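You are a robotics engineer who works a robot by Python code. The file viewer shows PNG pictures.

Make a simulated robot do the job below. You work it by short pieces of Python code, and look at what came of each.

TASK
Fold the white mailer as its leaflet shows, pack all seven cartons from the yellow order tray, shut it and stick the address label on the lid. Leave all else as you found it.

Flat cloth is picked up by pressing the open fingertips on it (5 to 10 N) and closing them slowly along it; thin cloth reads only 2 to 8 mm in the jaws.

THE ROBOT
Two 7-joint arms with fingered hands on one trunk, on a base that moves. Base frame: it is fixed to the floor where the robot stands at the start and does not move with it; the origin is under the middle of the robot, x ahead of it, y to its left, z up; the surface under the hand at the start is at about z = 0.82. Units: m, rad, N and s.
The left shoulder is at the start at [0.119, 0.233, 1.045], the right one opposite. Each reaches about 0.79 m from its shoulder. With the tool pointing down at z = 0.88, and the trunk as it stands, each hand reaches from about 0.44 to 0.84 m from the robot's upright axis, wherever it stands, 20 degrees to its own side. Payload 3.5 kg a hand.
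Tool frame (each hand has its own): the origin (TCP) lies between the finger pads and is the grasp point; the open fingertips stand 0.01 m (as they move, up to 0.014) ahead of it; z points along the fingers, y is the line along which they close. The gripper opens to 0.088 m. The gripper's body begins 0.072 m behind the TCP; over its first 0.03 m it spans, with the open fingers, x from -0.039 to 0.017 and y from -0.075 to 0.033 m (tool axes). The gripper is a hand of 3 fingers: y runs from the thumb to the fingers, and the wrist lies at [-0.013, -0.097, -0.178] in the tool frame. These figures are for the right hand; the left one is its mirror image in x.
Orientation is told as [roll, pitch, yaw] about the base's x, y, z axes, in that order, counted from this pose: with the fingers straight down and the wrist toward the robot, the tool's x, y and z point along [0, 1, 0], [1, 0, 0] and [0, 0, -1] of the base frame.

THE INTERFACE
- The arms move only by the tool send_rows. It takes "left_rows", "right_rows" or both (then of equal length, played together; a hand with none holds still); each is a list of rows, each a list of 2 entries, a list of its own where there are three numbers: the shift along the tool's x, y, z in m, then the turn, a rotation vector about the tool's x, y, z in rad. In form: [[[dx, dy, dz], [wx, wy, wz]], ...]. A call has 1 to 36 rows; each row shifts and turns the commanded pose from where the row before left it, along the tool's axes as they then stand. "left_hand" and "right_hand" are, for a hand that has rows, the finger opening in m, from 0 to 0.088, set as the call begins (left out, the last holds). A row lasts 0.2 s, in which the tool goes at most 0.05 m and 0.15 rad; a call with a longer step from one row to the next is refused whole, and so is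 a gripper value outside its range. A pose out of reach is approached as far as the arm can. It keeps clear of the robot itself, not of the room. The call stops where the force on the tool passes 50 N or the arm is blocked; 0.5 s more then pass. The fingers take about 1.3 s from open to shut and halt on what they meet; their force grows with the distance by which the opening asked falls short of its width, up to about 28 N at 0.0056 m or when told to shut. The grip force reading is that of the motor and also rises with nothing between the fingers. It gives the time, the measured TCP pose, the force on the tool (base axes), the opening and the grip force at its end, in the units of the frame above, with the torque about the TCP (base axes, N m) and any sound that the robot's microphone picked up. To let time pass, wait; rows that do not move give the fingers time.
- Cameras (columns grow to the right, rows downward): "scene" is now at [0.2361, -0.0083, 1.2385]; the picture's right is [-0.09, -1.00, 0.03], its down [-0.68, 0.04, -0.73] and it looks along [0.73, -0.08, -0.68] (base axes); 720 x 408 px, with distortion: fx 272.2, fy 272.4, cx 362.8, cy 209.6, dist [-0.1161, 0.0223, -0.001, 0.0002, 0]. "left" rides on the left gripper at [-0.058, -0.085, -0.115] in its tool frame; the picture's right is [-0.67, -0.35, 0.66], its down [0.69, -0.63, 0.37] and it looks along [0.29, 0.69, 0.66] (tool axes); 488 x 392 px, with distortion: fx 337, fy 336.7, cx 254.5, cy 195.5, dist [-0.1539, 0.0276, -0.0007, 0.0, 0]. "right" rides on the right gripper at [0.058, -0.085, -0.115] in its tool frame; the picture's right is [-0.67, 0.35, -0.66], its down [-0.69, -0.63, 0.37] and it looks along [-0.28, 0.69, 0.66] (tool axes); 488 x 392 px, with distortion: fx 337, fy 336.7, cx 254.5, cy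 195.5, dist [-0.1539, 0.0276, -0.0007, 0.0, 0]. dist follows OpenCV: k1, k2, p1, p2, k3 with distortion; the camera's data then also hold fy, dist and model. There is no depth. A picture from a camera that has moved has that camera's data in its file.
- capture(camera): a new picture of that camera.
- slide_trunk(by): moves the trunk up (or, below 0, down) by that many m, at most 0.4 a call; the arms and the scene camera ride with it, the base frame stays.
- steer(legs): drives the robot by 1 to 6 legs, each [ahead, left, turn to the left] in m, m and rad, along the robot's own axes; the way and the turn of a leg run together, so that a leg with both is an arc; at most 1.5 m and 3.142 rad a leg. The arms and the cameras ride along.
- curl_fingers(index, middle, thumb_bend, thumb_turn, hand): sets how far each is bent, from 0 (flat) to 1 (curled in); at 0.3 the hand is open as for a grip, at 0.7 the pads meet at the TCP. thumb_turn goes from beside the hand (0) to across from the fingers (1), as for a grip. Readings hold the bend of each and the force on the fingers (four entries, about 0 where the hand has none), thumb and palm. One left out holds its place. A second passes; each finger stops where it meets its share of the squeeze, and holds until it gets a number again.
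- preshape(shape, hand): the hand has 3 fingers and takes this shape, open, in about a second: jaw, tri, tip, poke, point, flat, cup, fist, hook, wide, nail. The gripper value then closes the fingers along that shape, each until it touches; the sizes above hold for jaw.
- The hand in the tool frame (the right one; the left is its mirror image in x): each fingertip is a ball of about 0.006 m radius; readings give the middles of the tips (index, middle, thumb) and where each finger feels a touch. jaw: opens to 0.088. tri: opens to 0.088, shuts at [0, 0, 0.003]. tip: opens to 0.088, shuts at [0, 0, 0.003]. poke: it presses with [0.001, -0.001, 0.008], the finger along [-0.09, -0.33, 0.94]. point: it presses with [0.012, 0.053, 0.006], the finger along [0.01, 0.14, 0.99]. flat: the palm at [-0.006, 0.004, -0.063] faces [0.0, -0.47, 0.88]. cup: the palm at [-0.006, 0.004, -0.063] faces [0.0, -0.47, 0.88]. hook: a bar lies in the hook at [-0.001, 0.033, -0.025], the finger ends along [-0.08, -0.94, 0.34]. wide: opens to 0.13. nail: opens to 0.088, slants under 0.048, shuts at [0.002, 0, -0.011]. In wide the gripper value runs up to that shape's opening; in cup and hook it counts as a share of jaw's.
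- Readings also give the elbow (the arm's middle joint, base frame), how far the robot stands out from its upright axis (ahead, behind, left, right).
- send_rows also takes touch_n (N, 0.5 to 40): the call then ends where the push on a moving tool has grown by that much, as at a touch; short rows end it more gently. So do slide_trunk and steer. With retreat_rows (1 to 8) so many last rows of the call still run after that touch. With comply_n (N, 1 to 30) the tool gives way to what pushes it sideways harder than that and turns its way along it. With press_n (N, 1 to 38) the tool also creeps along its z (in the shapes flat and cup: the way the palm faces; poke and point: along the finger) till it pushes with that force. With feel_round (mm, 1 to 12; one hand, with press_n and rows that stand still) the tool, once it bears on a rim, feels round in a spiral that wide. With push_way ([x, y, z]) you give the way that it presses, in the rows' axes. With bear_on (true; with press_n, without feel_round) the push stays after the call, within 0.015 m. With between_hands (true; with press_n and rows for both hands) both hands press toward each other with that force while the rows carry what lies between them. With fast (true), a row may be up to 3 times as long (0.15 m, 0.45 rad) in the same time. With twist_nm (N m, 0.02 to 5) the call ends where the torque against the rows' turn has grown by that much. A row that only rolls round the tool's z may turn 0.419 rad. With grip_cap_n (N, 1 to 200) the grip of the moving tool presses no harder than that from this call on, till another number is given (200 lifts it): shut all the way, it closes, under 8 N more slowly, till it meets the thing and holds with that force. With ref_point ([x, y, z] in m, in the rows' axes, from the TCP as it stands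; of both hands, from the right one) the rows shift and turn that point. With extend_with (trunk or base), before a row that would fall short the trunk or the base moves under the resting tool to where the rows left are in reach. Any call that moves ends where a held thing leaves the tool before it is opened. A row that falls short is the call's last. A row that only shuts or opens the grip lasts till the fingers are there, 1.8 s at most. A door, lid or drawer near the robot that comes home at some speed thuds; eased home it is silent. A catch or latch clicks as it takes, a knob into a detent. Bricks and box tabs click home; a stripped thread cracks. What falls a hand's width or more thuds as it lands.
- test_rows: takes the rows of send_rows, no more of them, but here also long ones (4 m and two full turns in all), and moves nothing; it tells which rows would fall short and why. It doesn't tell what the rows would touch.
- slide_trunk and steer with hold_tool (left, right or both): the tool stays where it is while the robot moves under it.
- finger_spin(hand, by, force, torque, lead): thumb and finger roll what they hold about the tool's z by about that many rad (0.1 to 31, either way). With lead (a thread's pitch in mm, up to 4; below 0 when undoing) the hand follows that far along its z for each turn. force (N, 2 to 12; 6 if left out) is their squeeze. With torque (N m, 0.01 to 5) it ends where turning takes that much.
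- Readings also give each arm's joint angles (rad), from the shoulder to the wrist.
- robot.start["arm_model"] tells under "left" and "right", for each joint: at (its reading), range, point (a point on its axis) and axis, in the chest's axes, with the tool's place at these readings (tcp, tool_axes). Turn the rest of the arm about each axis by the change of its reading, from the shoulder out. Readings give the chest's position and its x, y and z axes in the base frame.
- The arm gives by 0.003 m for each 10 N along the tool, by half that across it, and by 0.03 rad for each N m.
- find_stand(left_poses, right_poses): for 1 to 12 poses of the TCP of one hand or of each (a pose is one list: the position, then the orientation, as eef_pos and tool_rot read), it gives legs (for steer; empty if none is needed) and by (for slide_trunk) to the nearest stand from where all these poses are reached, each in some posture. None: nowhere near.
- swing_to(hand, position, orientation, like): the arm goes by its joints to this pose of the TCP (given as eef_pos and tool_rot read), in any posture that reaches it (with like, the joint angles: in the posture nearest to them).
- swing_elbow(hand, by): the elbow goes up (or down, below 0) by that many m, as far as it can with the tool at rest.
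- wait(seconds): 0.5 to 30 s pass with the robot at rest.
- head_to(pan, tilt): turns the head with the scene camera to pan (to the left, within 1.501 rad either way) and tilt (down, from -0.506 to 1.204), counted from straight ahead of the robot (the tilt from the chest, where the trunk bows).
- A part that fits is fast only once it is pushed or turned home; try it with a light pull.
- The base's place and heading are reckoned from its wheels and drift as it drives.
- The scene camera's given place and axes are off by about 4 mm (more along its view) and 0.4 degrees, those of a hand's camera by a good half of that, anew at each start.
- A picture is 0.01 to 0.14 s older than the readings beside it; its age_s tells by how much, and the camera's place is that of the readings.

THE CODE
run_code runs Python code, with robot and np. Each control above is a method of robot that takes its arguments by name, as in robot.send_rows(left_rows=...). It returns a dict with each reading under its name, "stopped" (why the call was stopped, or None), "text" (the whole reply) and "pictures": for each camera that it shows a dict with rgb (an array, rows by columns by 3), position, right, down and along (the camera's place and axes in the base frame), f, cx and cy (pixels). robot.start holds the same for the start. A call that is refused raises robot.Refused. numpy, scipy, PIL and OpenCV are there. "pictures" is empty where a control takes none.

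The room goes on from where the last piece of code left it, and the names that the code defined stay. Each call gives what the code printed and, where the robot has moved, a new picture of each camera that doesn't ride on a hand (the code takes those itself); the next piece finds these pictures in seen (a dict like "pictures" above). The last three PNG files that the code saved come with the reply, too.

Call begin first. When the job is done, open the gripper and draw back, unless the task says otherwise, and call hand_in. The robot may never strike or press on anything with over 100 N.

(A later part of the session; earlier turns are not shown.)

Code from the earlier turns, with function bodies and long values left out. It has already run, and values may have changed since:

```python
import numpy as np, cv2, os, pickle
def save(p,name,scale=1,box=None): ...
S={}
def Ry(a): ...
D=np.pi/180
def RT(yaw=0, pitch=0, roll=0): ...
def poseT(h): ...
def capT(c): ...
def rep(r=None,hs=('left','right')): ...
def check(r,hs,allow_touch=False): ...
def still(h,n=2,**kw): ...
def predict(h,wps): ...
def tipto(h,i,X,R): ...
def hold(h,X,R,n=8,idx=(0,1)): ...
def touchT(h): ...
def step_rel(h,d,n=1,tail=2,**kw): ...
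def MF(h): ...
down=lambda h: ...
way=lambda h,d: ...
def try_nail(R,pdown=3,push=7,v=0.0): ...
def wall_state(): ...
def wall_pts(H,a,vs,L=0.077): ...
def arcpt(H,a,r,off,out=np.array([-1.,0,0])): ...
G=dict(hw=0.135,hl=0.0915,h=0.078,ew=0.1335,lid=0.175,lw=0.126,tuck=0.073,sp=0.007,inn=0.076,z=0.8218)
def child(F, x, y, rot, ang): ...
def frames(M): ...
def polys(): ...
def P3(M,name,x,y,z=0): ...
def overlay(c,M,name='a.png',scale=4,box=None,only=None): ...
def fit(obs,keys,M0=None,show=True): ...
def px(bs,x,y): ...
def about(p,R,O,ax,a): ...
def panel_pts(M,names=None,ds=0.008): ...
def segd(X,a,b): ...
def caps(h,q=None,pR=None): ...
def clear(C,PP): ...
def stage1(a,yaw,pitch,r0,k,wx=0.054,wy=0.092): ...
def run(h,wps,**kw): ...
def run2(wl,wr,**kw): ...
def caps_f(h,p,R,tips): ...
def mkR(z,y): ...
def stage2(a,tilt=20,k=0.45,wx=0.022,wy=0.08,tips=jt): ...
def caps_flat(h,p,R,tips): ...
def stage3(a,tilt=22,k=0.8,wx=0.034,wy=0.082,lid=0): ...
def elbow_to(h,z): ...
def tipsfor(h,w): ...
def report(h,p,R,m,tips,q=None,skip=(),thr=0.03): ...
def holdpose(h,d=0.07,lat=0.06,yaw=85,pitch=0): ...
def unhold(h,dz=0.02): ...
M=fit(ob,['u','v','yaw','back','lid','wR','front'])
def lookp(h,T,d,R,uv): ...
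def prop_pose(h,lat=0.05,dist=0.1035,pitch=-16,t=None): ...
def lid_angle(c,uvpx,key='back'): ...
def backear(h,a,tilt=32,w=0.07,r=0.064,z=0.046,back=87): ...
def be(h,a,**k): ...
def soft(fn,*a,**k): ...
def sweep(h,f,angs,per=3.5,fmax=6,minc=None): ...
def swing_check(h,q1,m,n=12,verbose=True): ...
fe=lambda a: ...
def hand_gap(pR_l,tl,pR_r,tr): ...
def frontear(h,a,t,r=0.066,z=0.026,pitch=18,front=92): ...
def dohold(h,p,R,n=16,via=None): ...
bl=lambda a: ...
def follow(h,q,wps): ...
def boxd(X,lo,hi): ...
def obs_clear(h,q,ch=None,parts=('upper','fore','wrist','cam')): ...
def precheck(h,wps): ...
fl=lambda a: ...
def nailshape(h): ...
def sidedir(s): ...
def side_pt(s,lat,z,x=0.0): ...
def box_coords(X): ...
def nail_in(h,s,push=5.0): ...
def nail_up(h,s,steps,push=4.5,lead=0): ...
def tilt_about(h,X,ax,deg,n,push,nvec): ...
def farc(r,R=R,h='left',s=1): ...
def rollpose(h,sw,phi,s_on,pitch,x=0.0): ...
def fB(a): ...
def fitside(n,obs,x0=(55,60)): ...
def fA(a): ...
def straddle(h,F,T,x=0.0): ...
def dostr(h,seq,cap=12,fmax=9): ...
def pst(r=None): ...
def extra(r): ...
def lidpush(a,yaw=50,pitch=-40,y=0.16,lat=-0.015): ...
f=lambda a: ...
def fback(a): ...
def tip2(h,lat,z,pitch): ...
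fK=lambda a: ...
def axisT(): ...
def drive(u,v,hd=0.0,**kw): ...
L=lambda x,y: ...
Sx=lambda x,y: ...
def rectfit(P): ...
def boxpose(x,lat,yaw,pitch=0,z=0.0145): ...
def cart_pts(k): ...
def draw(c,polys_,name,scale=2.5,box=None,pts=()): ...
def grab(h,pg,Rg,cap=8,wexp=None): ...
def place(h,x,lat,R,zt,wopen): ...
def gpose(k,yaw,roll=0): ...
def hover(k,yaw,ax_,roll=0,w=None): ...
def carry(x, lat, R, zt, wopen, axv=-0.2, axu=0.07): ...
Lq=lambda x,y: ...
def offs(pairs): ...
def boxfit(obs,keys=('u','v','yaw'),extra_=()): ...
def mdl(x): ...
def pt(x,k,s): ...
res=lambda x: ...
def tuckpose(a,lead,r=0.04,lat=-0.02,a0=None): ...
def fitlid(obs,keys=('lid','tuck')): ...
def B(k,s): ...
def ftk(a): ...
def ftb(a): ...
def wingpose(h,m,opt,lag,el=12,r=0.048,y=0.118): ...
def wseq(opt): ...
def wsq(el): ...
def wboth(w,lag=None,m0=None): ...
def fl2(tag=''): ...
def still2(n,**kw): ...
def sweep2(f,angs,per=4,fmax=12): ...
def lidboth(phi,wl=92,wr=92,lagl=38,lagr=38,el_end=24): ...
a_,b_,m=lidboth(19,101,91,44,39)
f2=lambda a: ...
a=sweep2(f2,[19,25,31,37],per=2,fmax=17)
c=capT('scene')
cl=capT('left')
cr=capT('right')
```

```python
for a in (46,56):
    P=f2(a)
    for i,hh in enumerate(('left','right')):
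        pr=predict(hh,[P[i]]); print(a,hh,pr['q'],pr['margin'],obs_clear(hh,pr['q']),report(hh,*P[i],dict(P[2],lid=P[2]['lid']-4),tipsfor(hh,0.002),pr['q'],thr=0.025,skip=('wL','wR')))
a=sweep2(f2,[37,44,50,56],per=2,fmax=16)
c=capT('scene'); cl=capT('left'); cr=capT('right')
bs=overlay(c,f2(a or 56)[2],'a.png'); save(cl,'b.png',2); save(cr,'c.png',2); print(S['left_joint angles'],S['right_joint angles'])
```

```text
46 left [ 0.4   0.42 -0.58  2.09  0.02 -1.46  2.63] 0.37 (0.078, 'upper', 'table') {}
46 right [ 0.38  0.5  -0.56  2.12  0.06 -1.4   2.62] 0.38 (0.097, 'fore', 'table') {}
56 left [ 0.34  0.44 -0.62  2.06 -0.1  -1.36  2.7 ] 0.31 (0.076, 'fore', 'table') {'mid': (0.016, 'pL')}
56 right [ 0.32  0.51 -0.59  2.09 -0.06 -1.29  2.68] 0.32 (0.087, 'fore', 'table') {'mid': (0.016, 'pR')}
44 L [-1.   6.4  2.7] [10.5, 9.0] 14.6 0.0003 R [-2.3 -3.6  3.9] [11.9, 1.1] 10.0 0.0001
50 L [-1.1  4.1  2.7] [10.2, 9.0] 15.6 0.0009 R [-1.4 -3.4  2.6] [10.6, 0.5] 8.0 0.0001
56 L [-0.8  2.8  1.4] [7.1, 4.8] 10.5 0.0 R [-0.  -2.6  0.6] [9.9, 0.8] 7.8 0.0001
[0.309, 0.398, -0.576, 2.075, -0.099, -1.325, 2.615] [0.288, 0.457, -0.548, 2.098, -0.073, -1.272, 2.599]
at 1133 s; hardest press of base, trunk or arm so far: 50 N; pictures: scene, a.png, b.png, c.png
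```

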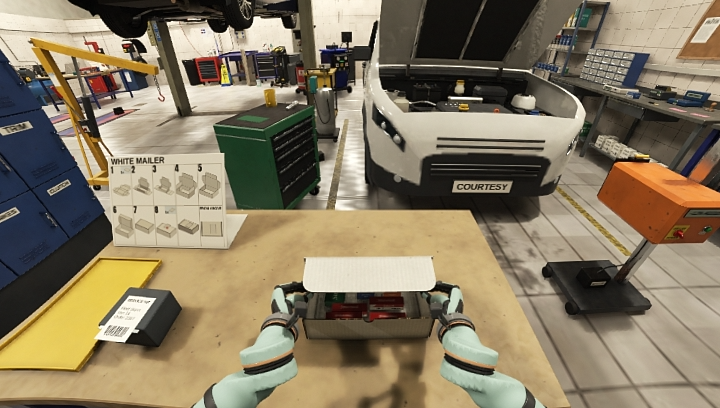

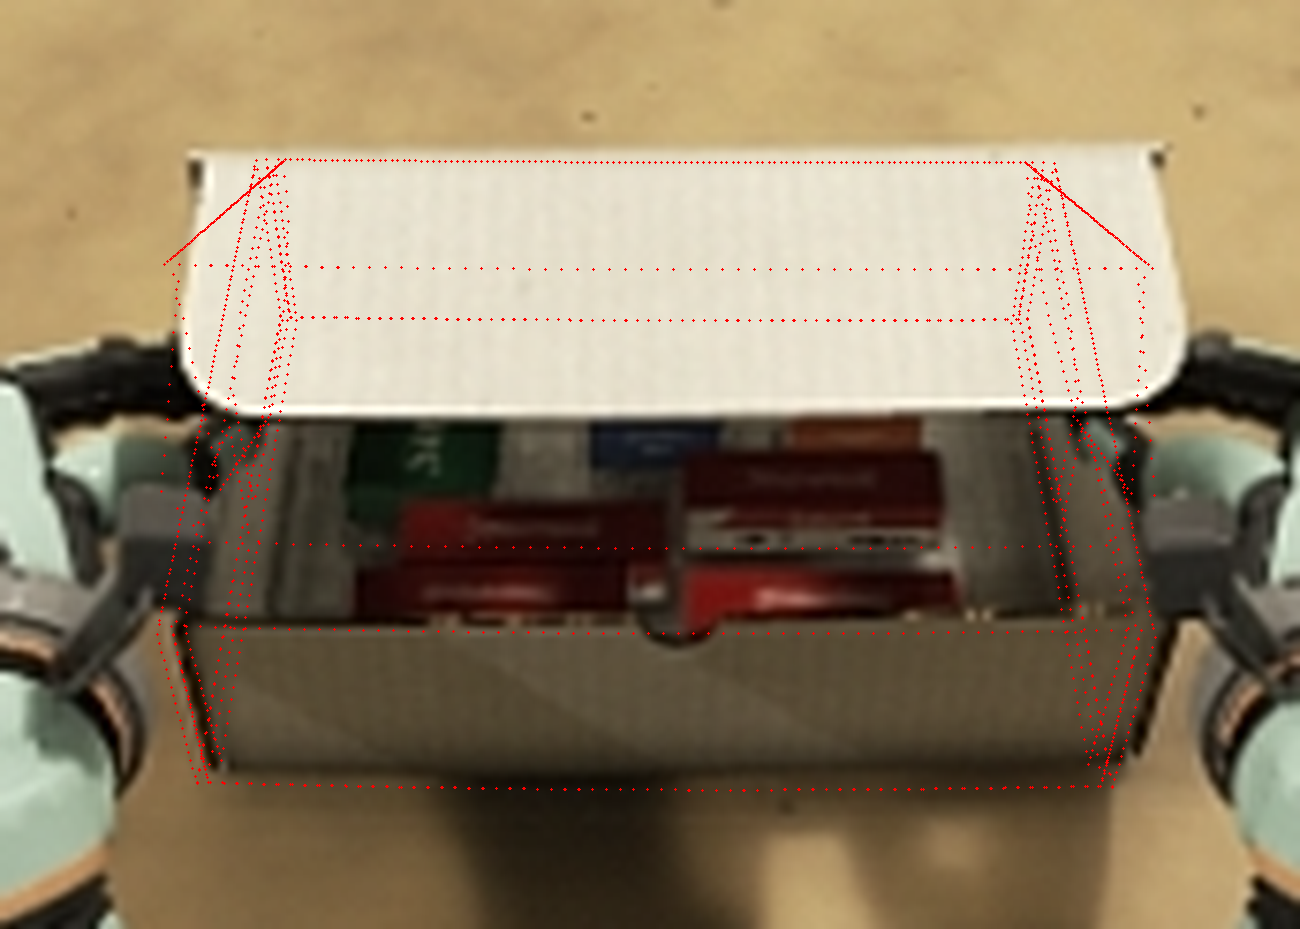

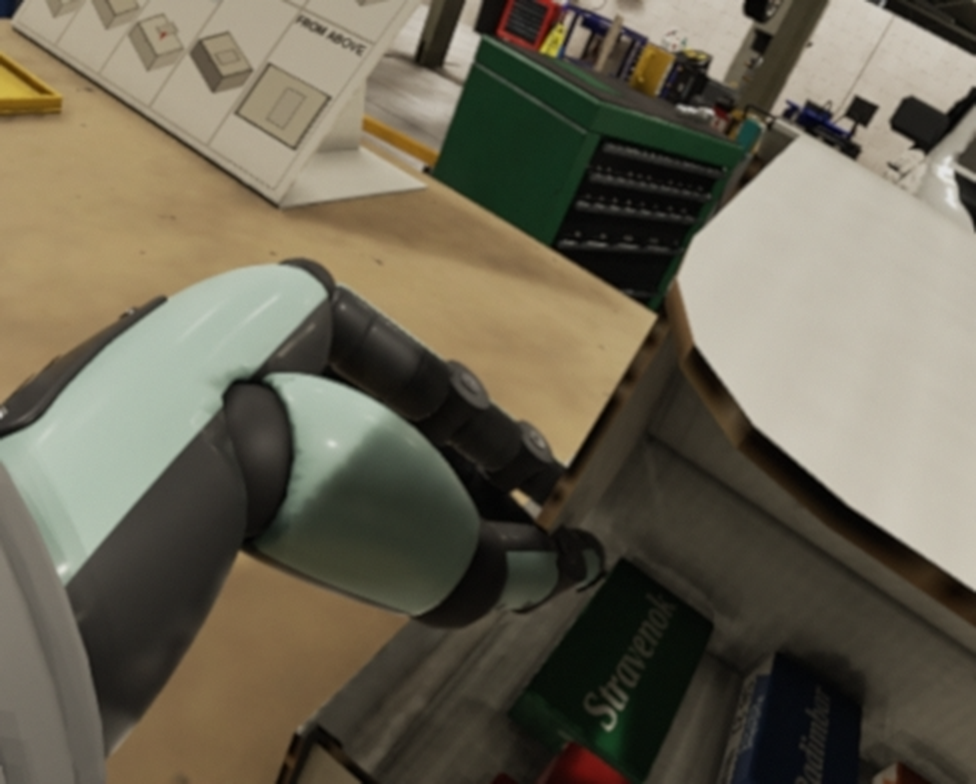

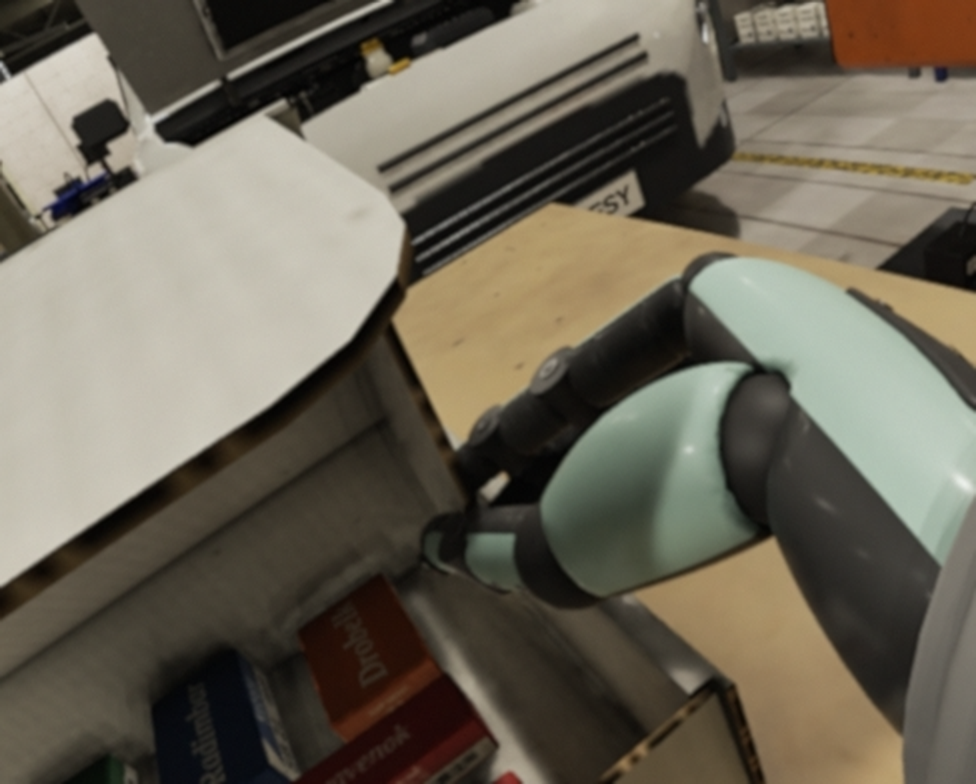

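```python
soft(still2,5,left_hand=0.03,right_hand=0.03,grip_cap_n=200); fl2('open')
WL=[];WR=[]
for hh,s,Wp in(('left',1,WL),('right',-1,WR)):
    p,R=poseT(hh); Wp.append((p+[-0.025,0,0.003]+sidedir(s)*0.008,R)); Wp.append((p+[-0.04,0,0.02]+sidedir(s)*0.07,R))
soft(run2,WL,WR,step=0.012,quiet=True); fl2('out')
c=capT('scene'); cl=capT('left'); cr=capT('right'); M.update(wL=88,wR=88,lid=42,tuck=60)
bs=overlay(c,M,'a.png'); HB=overlay(cl,M,'b.png'); overlay(cr,M,'c.png')
```

```text
open L [-0.4  1.1  0.4] [0.1, 0.1] 0.1 0.0305 R [-1.   0.8  0.1] [0.1, 0.1] 0.0 0.0304
out L [ 0.4 -0.  -0.2] [0.0, 0.0] 0.1 0.0305 R [ 0.5  0.1 -0.2] [0.1, 0.0] 0.0 0.0304
at 1138 s; hardest press of base, trunk or arm so far: 50 N; pictures: scene, a.png, b.png, c.png
```

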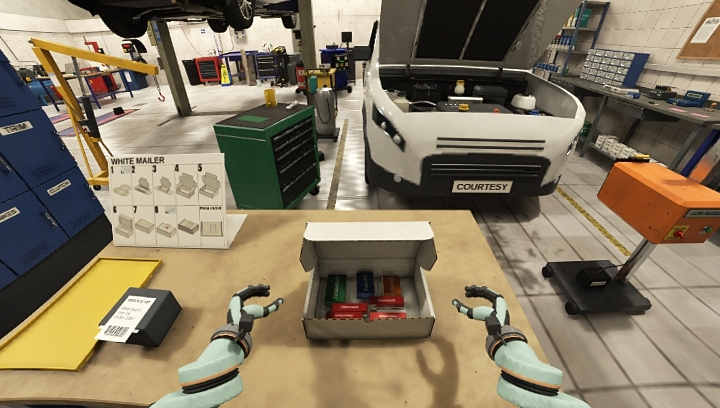

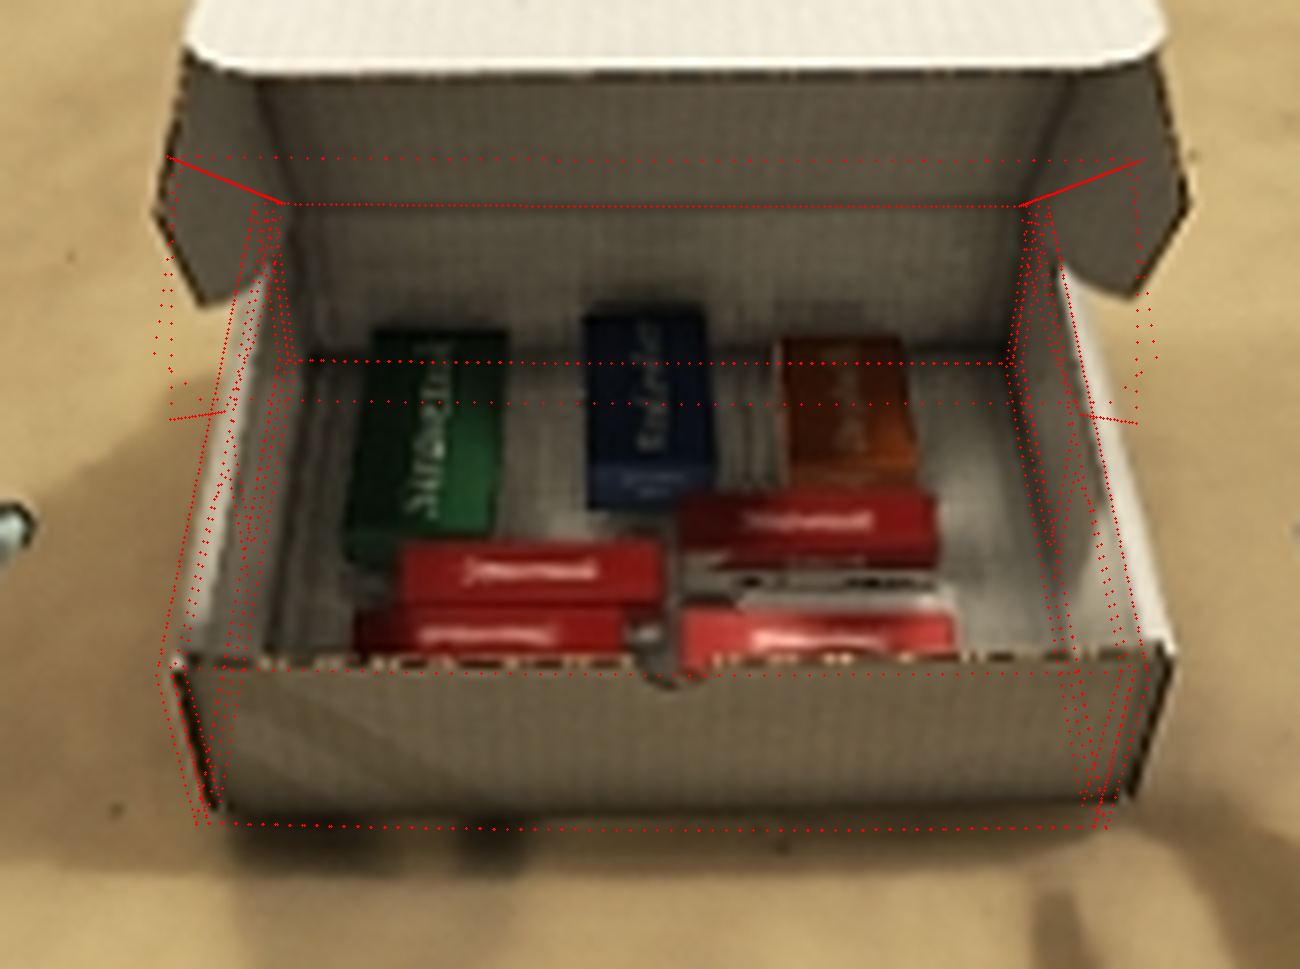

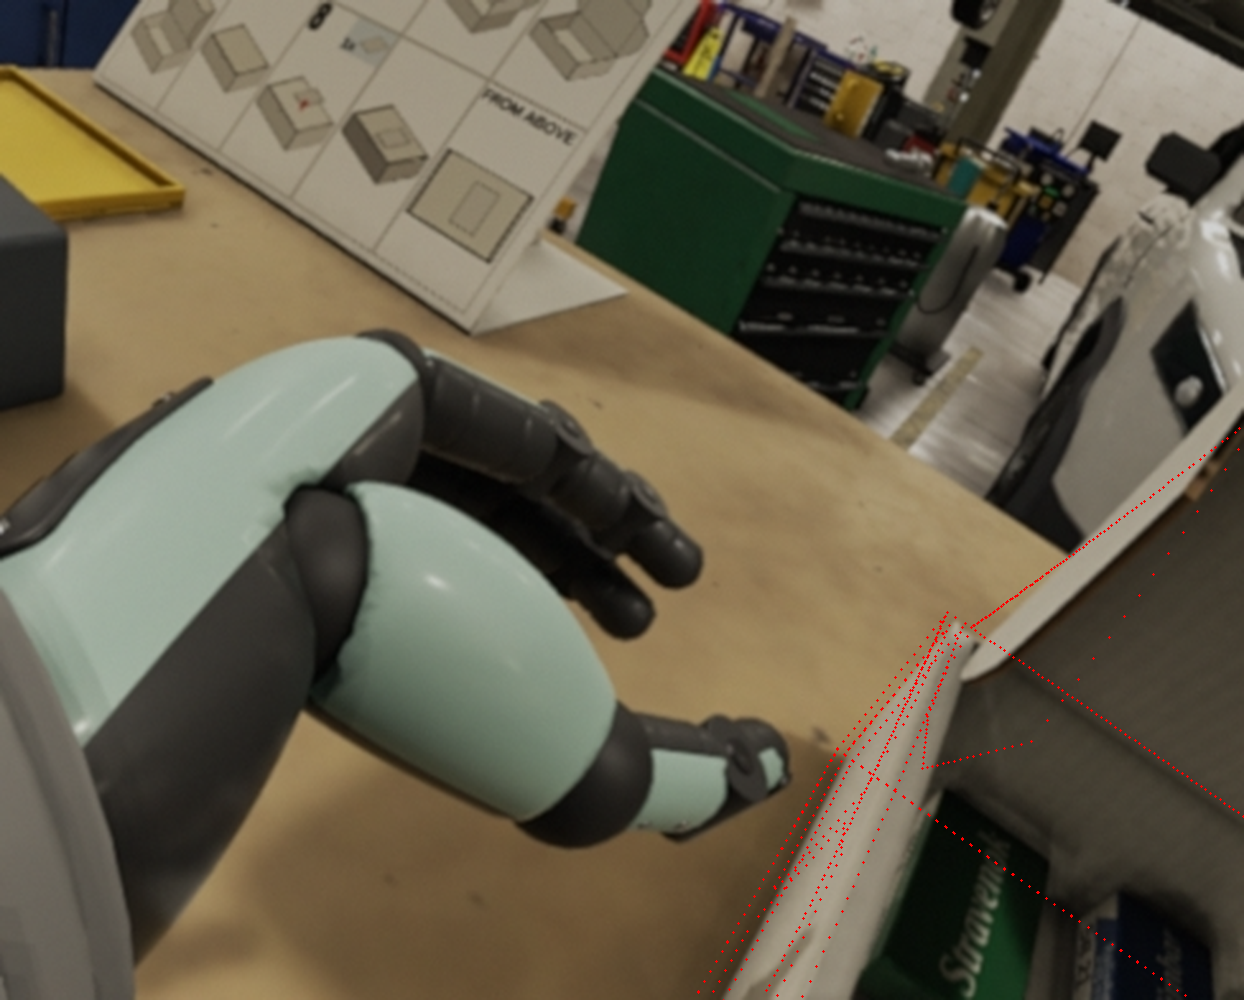

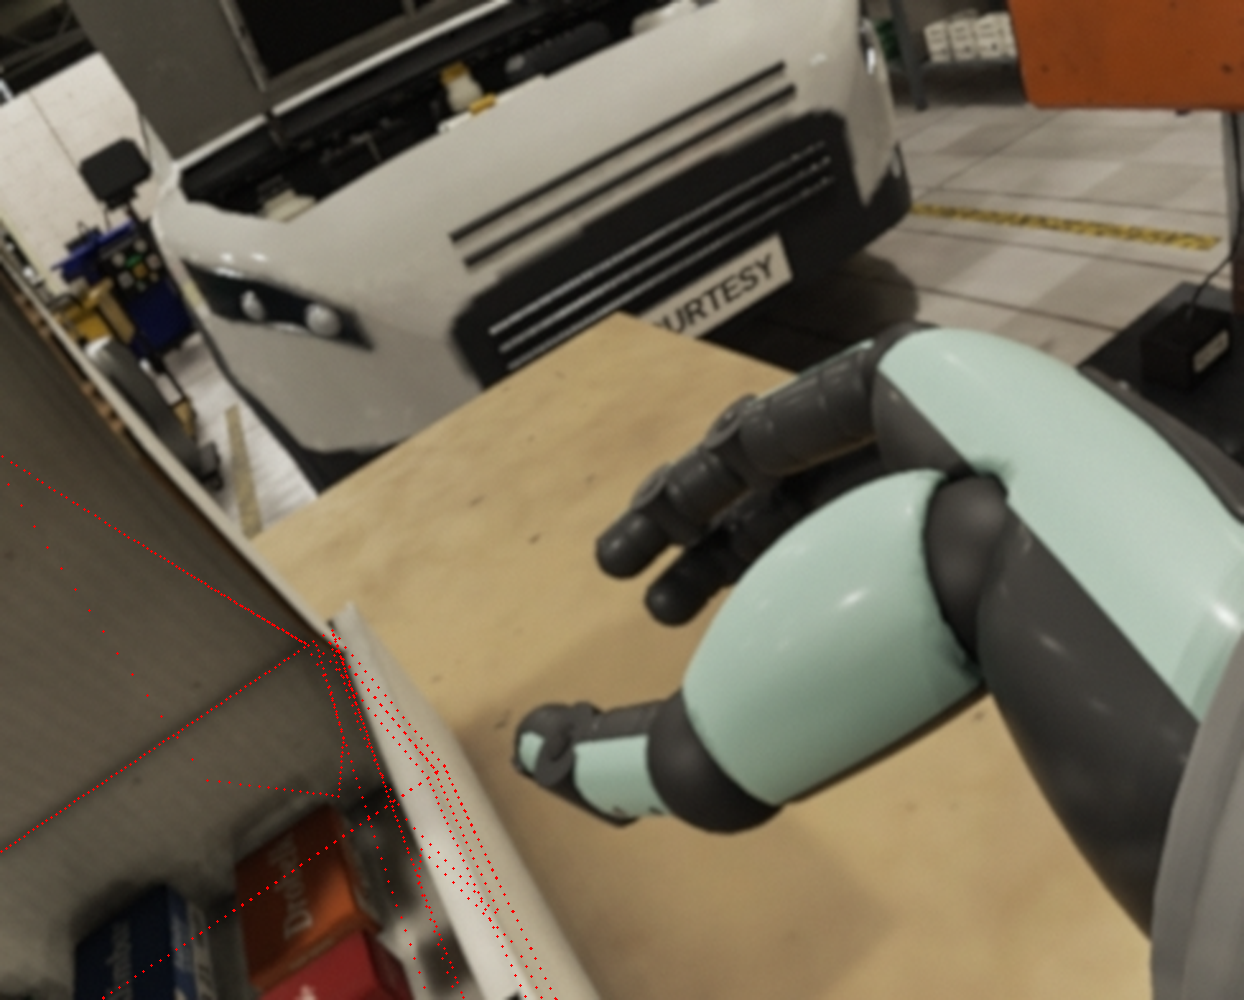

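```python
M.update(lid=20,wL=74,wR=74)
WL=[];WR=[]
for hh,s,Wp in(('left',1,WL),('right',-1,WR)):
    p,R=poseT(hh)
    Wp+= [(side_pt(s,0.215,G['z']+0.19,-0.02),RT(M['yaw']+s*20)@Ry(-s*55*D)),(side_pt(s,0.215,G['z']+0.21,-0.01),RT(M['yaw']-s*35,-20)@Ry(-s*25*D)),(side_pt(s,0.21,G['z']+0.21,0.0),RT(M['yaw']-s*88,-35))]
    for k in (1,2,3):
        pr=predict(hh,Wp[:k]); print(hh,pr['q'],pr['margin'],pr['err'],obs_clear(hh,pr['q']),report(hh,*Wp[k-1],M,tipsfor(hh,0.03),pr['q'],thr=0.04))
```

```text
left [ 0.61  1.25 -0.58  2.04  0.97 -0.69  1.93] 0.24 0.0 (0.147, 'fore', 'printer') {}
left [ 0.9   1.23 -0.71  1.65  2.27 -0.82 -0.06] 0.24 0.0 (0.167, 'fore', 'printer') {}
left [ 0.99  0.89 -0.52  1.11  2.8  -1.67 -0.83] 0.06 0.0 (0.127, 'upper', 'printer') {}
right [ 0.62  1.3  -0.61  2.04  0.96 -0.64  1.96] 0.25 0.0 (0.214, 'wrist', 'table') {}
right [ 0.9   1.27 -0.73  1.65  2.31 -0.81 -0.1 ] 0.25 0.0 (0.255, 'wrist', 'table') {}
right [ 0.98  0.92 -0.53  1.11  2.83 -1.67 -0.85] 0.03 0.0 (0.202, 'upper', 'table') {}
at 1138 s; hardest press of base, trunk or arm so far: 50 N; pictures: none, as the robot has not moved
```

```python
for hh,s,Wp in(('left',1,WL),('right',-1,WR)):
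    Wp[2]=(side_pt(s,0.205,G['z']+0.20,0.0),RT(M['yaw']-s*70,-45))
    pr=predict(hh,Wp); print(hh,pr['q'],pr['margin'],pr['err'],obs_clear(hh,pr['q']))
run2(WL,WR,left_hand=0.02,right_hand=0.02); print(S['left_joint angles'],S['right_joint angles'])
c=capT('scene'); cl=capT('left'); cr=capT('right')
bs=overlay(c,M,'a.png'); HB=overlay(cl,M,'b.png'); overlay(cr,M,'c.png')
```

```text
left [ 0.69  0.91 -0.34  1.43  2.59 -1.15 -0.93] 0.24 0.0 (0.087, 'fore', 'printer')
right [ 0.69  0.94 -0.36  1.43  2.63 -1.14 -0.95] 0.23 0.0 (0.172, 'upper', 'table')
L p [0.6847 0.0731 1.0219] ypr [-72.  -44.8  -0.1] F [-0.1 -0.1 -0.6] w 0.0184 ff [0.0, 0.0, 0.0, 0.0, 0.0, 0.0] elb [0.36 0.33 1.04]
R p [ 0.6716 -0.3367  1.0225] ypr [ 68.  -45.1   0.1] F [0.1 0.  0.3] w 0.0191 ff [0.0, 0.1, 0.1, 0.0, 0.0, 0.0] elb [ 0.33 -0.57  1.04]
[0.677, 0.913, -0.323, 1.464, 2.573, -1.143, -0.902] [0.656, 0.918, -0.295, 1.457, 2.583, -1.162, -0.906]
at 1143 s; hardest press of base, trunk or arm so far: 50 N; pictures: scene, a.png, b.png, c.png
```

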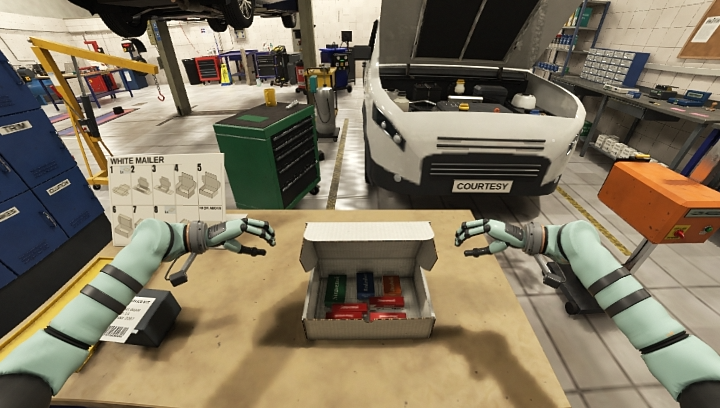

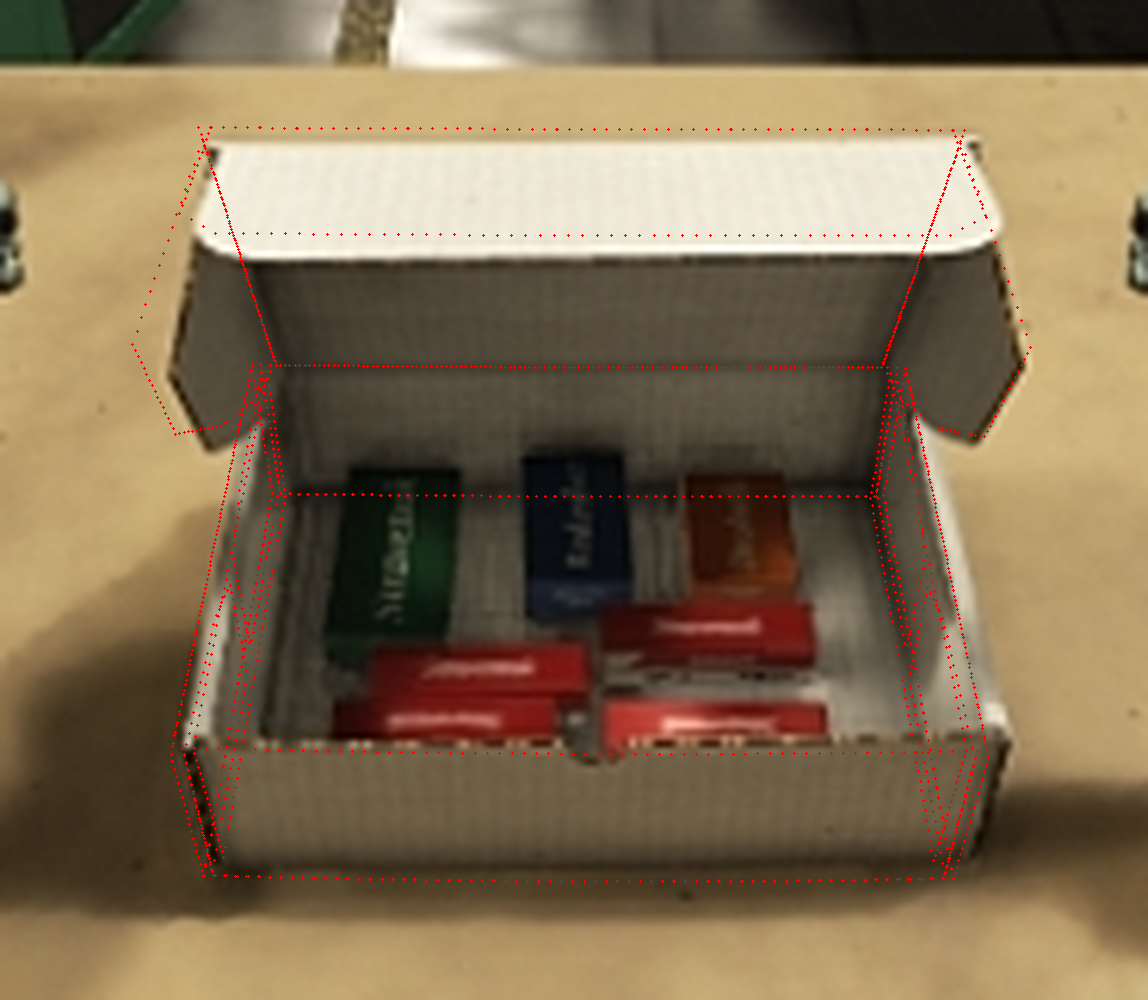

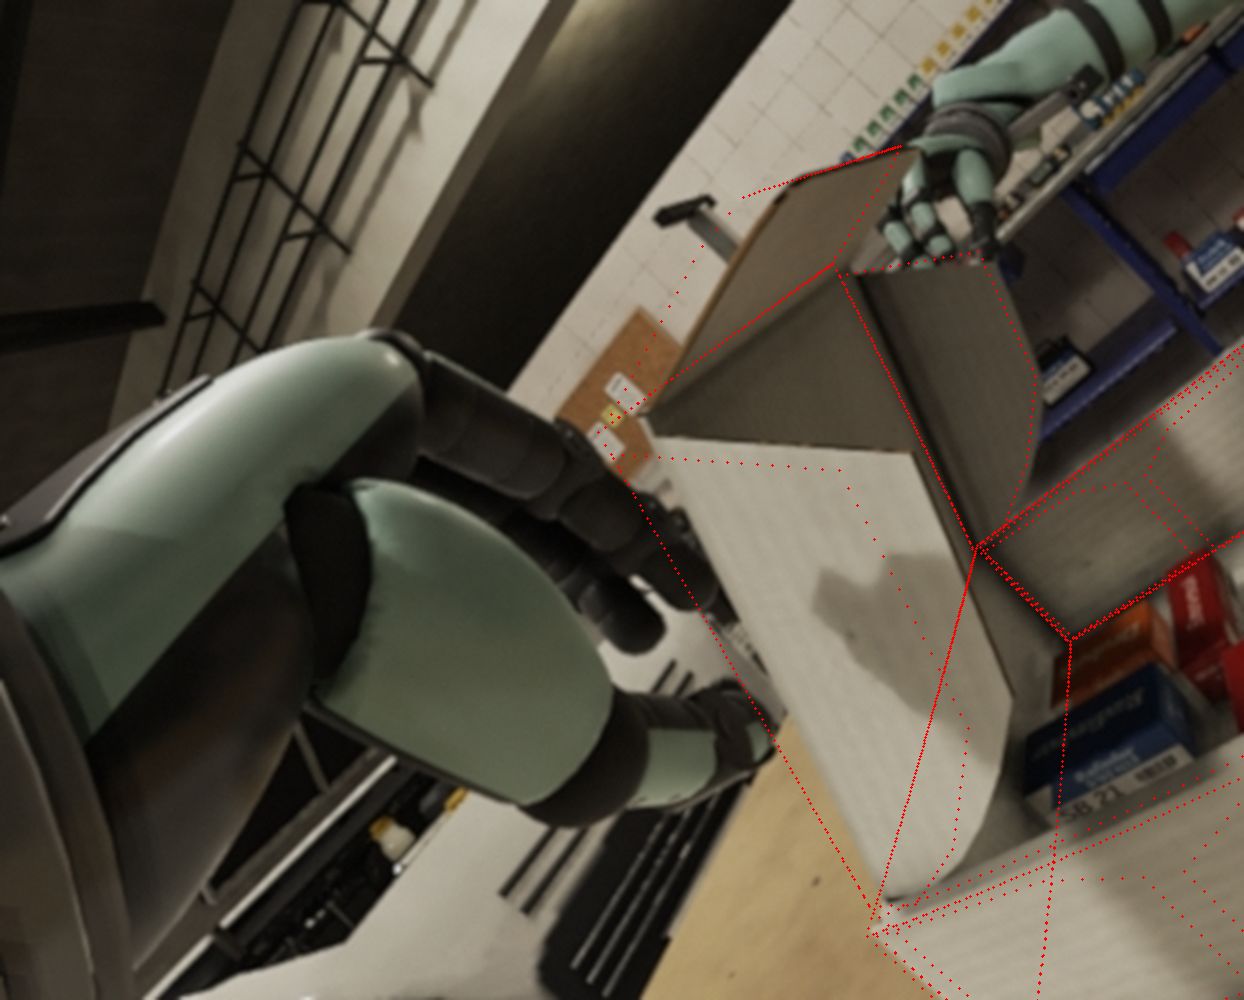

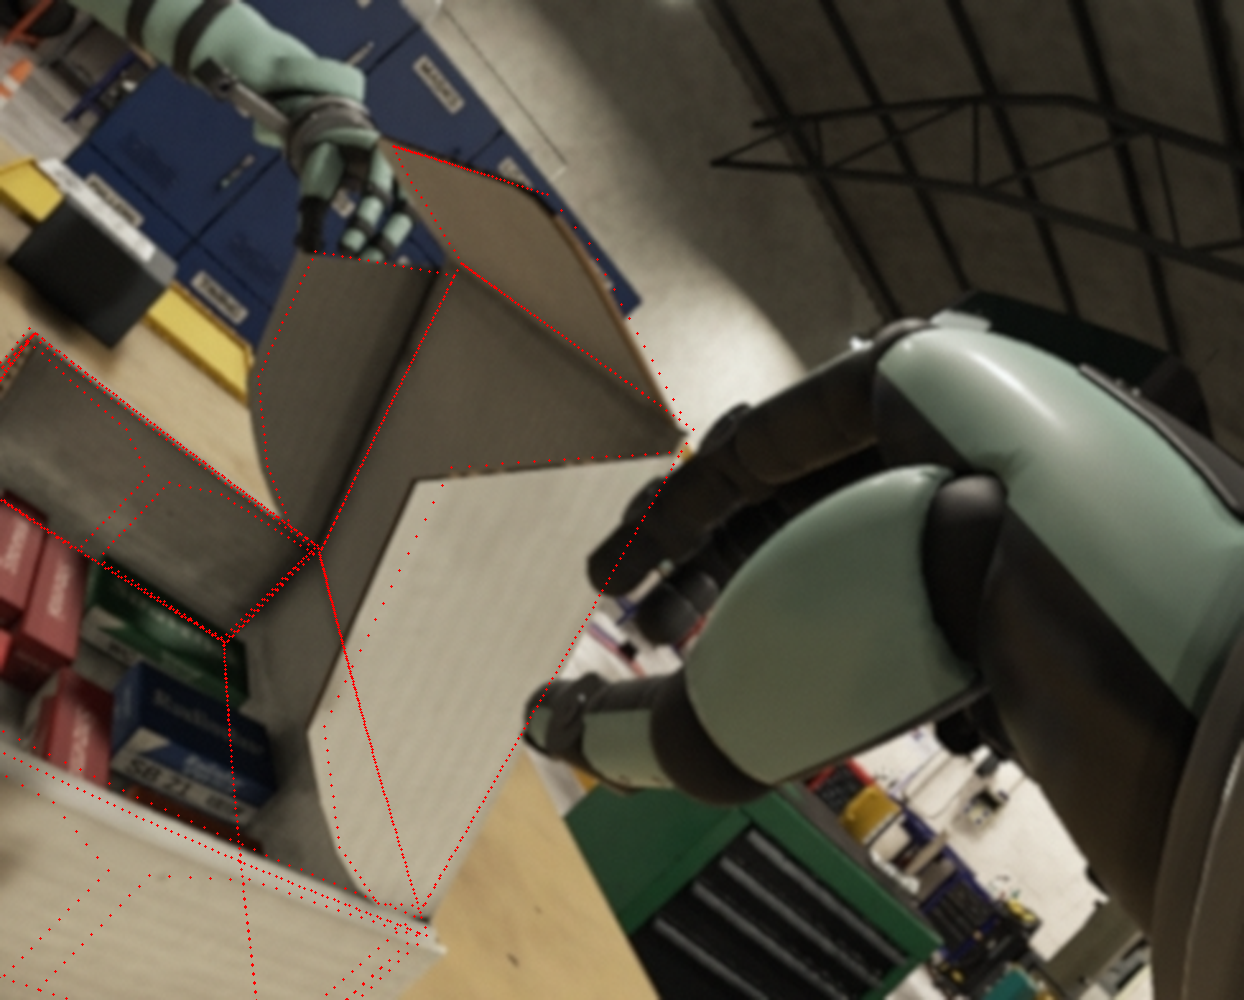

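```python
obs=[(c,'base',B('tf',1),px(bs,183,745)),(c,'base',B('tf',-1),px(bs,1011,733)),(c,'base',B('bf',1),px(bs,215,866)),(c,'base',B('bf',-1),px(bs,975,856)),
(c,'wL',(0.068,-0.150,0),px(bs,170,374)),(c,'wR',(0.068,0.150,0),px(bs,1026,362)),(c,'wL',(0.068,-0.078,0),px(bs,211,449)),(c,'wR',(0.068,0.078,0),px(bs,982,440)),
(c,'lid',(0.178,0.128,0),px(bs,208,143)),(c,'lid',(0.178,-0.128,0),px(bs,978,137)),
(cl,'wL',(0.068,-0.150,0),px(HB,912,452)),(cl,'wL',(0.068,-0.078,0),px(HB,1011,695)),(cl,'wR',(0.068,0.150,0),px(HB,997,262)),(cl,'lid',(0.178,0.128,0),px(HB,644,413)),(cl,'base',B('tb',1),px(HB,872,925)),
(cr,'wR',(0.068,0.150,0),px(HB,415,480)),(cr,'wR',(0.068,0.078,0),px(HB,308,730)),(cr,'wL',(0.068,-0.150,0),px(HB,301,251)),(cr,'lid',(0.178,-0.128,0),px(HB,685,432)),(cr,'base',B('tb',-1),px(HB,445,948)),(cr,'base',B('tf',1),px(HB,30,328))]
m=boxfit(obs,('u','v','yaw','lid','wL','wR')); M.update(m)
def sqz(phi,w,r=0.033,y=0.143,wr=None):
    m=dict(M,lid=phi,wL=w,wR=w if wr is None else wr); out=[]
    for hh,s in(('left',1),('right',-1)):
        X=P3(m,'wL' if s>0 else 'wR',r,-s*y,-0.0072); R=RT(M['yaw']-s*70,-45)
        out.append((tipto(hh,0,X,R),R))
    return out[0],out[1],m
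for phi,w in((22,78),(22,95),(45,95),(66,93)):
    P=sqz(phi,w)
    for i,hh in enumerate(('left','right')):
        pr=predict(hh,[P[i]]); print(phi,w,hh,pr['q'],pr['margin'],obs_clear(hh,pr['q']),report(hh,*P[i],P[2],np.array(S[hh+'_fingertips']),pr['q'],thr=0.015))
```

```text
{'u': np.float64(0.6803), 'v': np.float64(-0.1377), 'yaw': np.float64(-0.7006), 'lid': np.float64(23.4748), 'wL': np.float64(81.3625), 'wR': np.float64(81.7591)} [ 1.1  1.8  0.1  1.4  2.4  2.4 -1.5  1.9  0.8  1.4 -0.9  1.5  0.4  1.3 -1.5  1.1 -0.1  2.4  0.9  2.  -1.9 -3.2 -1.2  1.8 -1.6 -1.5 -2.4  0.8 -1.7  1.  -0.7
 -0.8 -0.2  2.1 -3.2  1.  -1.   2.9  0.   0.5 -1.6  0.3]
22 78 left [ 0.73  0.82 -0.41  1.48  2.42 -0.99 -0.89] 0.36 (0.085, 'fore', 'printer') {'idx': (0.002, 'wL'), 'mid': (0.008, 'wL')}
22 78 right [ 0.75  0.82 -0.38  1.38  2.51 -1.13 -0.92] 0.32 (0.148, 'upper', 'table') {'idx': (0.002, 'wR'), 'mid': (0.008, 'wR')}
22 95 left [ 0.73  0.82 -0.42  1.5   2.4  -0.96 -0.88] 0.38 (0.087, 'fore', 'printer') {'idx': (0.002, 'wL'), 'mid': (0.005, 'wL')}
22 95 right [ 0.75  0.81 -0.39  1.41  2.49 -1.1  -0.91] 0.33 (0.145, 'upper', 'table') {'idx': (0.002, 'wR'), 'mid': (0.005, 'wR')}
45 95 left [ 0.57  0.82 -0.4   1.64  2.35 -0.9  -0.94] 0.36 (0.072, 'fore', 'printer') {'idx': (0.002, 'wL'), 'mid': (0.004, 'wL')}
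45 95 right [ 0.58  0.81 -0.36  1.55  2.45 -1.04 -0.97] 0.34 (0.13, 'fore', 'table') {'idx': (0.002, 'wR'), 'mid': (0.004, 'wR')}
66 93 left [ 0.46  0.76 -0.39  1.62  2.35 -0.91 -1.06] 0.34 (0.054, 'fore', 'printer') {'idx': (0.002, 'wL'), 'mid': (0.006, 'wL'), 'tht': (0.014, 'pL')}
66 93 right [ 0.48  0.76 -0.35  1.53  2.45 -1.05 -1.08] 0.31 (0.099, 'fore', 'table') {'idx': (0.002, 'wR'), 'mid': (0.006, 'wR'), 'tht': (0.013, 'pR')}
at 1143 s; hardest press of base, trunk or arm so far: 50 N; pictures: none, as the robot has not moved
```

```python
ph=M['lid']
a_,b_,_=sqz(ph,80)
run2([(a_[0]+sidedir(1)*0.015,a_[1])],[(b_[0]+sidedir(-1)*0.015,b_[1])],quiet=True,step=0.02)
a=sweep2(lambda w:sqz(ph,w),[76,84,90,96],per=2,fmax=9)
a=sweep2(lambda f:sqz(f,96),[ph,30,37,44],per=1.7,fmax=11)
c=capT('scene'); cl=capT('left'); cr=capT('right'); m=sqz(a or 44,94)[2]
bs=overlay(c,m,'a.png'); HB=overlay(cl,m,'b.png'); overlay(cr,m,'c.png')
```

```text
84 L [ 0.3  1.9 -0.5] [1.5, 0.0] 0.1 0.0208 R [ 0.3 -1.5  0.4] [1.4, 0.0] 0.0 0.0174
90 L [ 0.5  1.2 -1. ] [2.2, 0.0] 0.0 0.0198 R [ 1.1 -2.1 -0.8] [1.8, 0.4] 0.1 0.0187
96 L [-0.   2.9 -0.6] [2.5, 0.1] 0.0 0.0194 R [ 0.1 -4.5 -0.6] [1.6, 2.3] 0.0 0.019
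30 L [0.  1.6 0.2] [1.6, 0.1] 0.0 0.02 R [-1.  -3.   0.2] [0.5, 2.7] 0.0 0.0198
37 L [0.8 1.8 0.6] [1.6, 0.1] 0.0 0.0201 R [ 0.3 -2.5  0.5] [0.1, 2.4] 0.1 0.0189
44 L [-1.   1.5  0.5] [1.1, 0.6] 0.1 0.0194 R [ 0.3 -3.9  0.3] [0.0, 2.7] 0.0 0.019
at 1151 s; hardest press of base, trunk or arm so far: 50 N; pictures: scene, a.png, b.png, c.png
```

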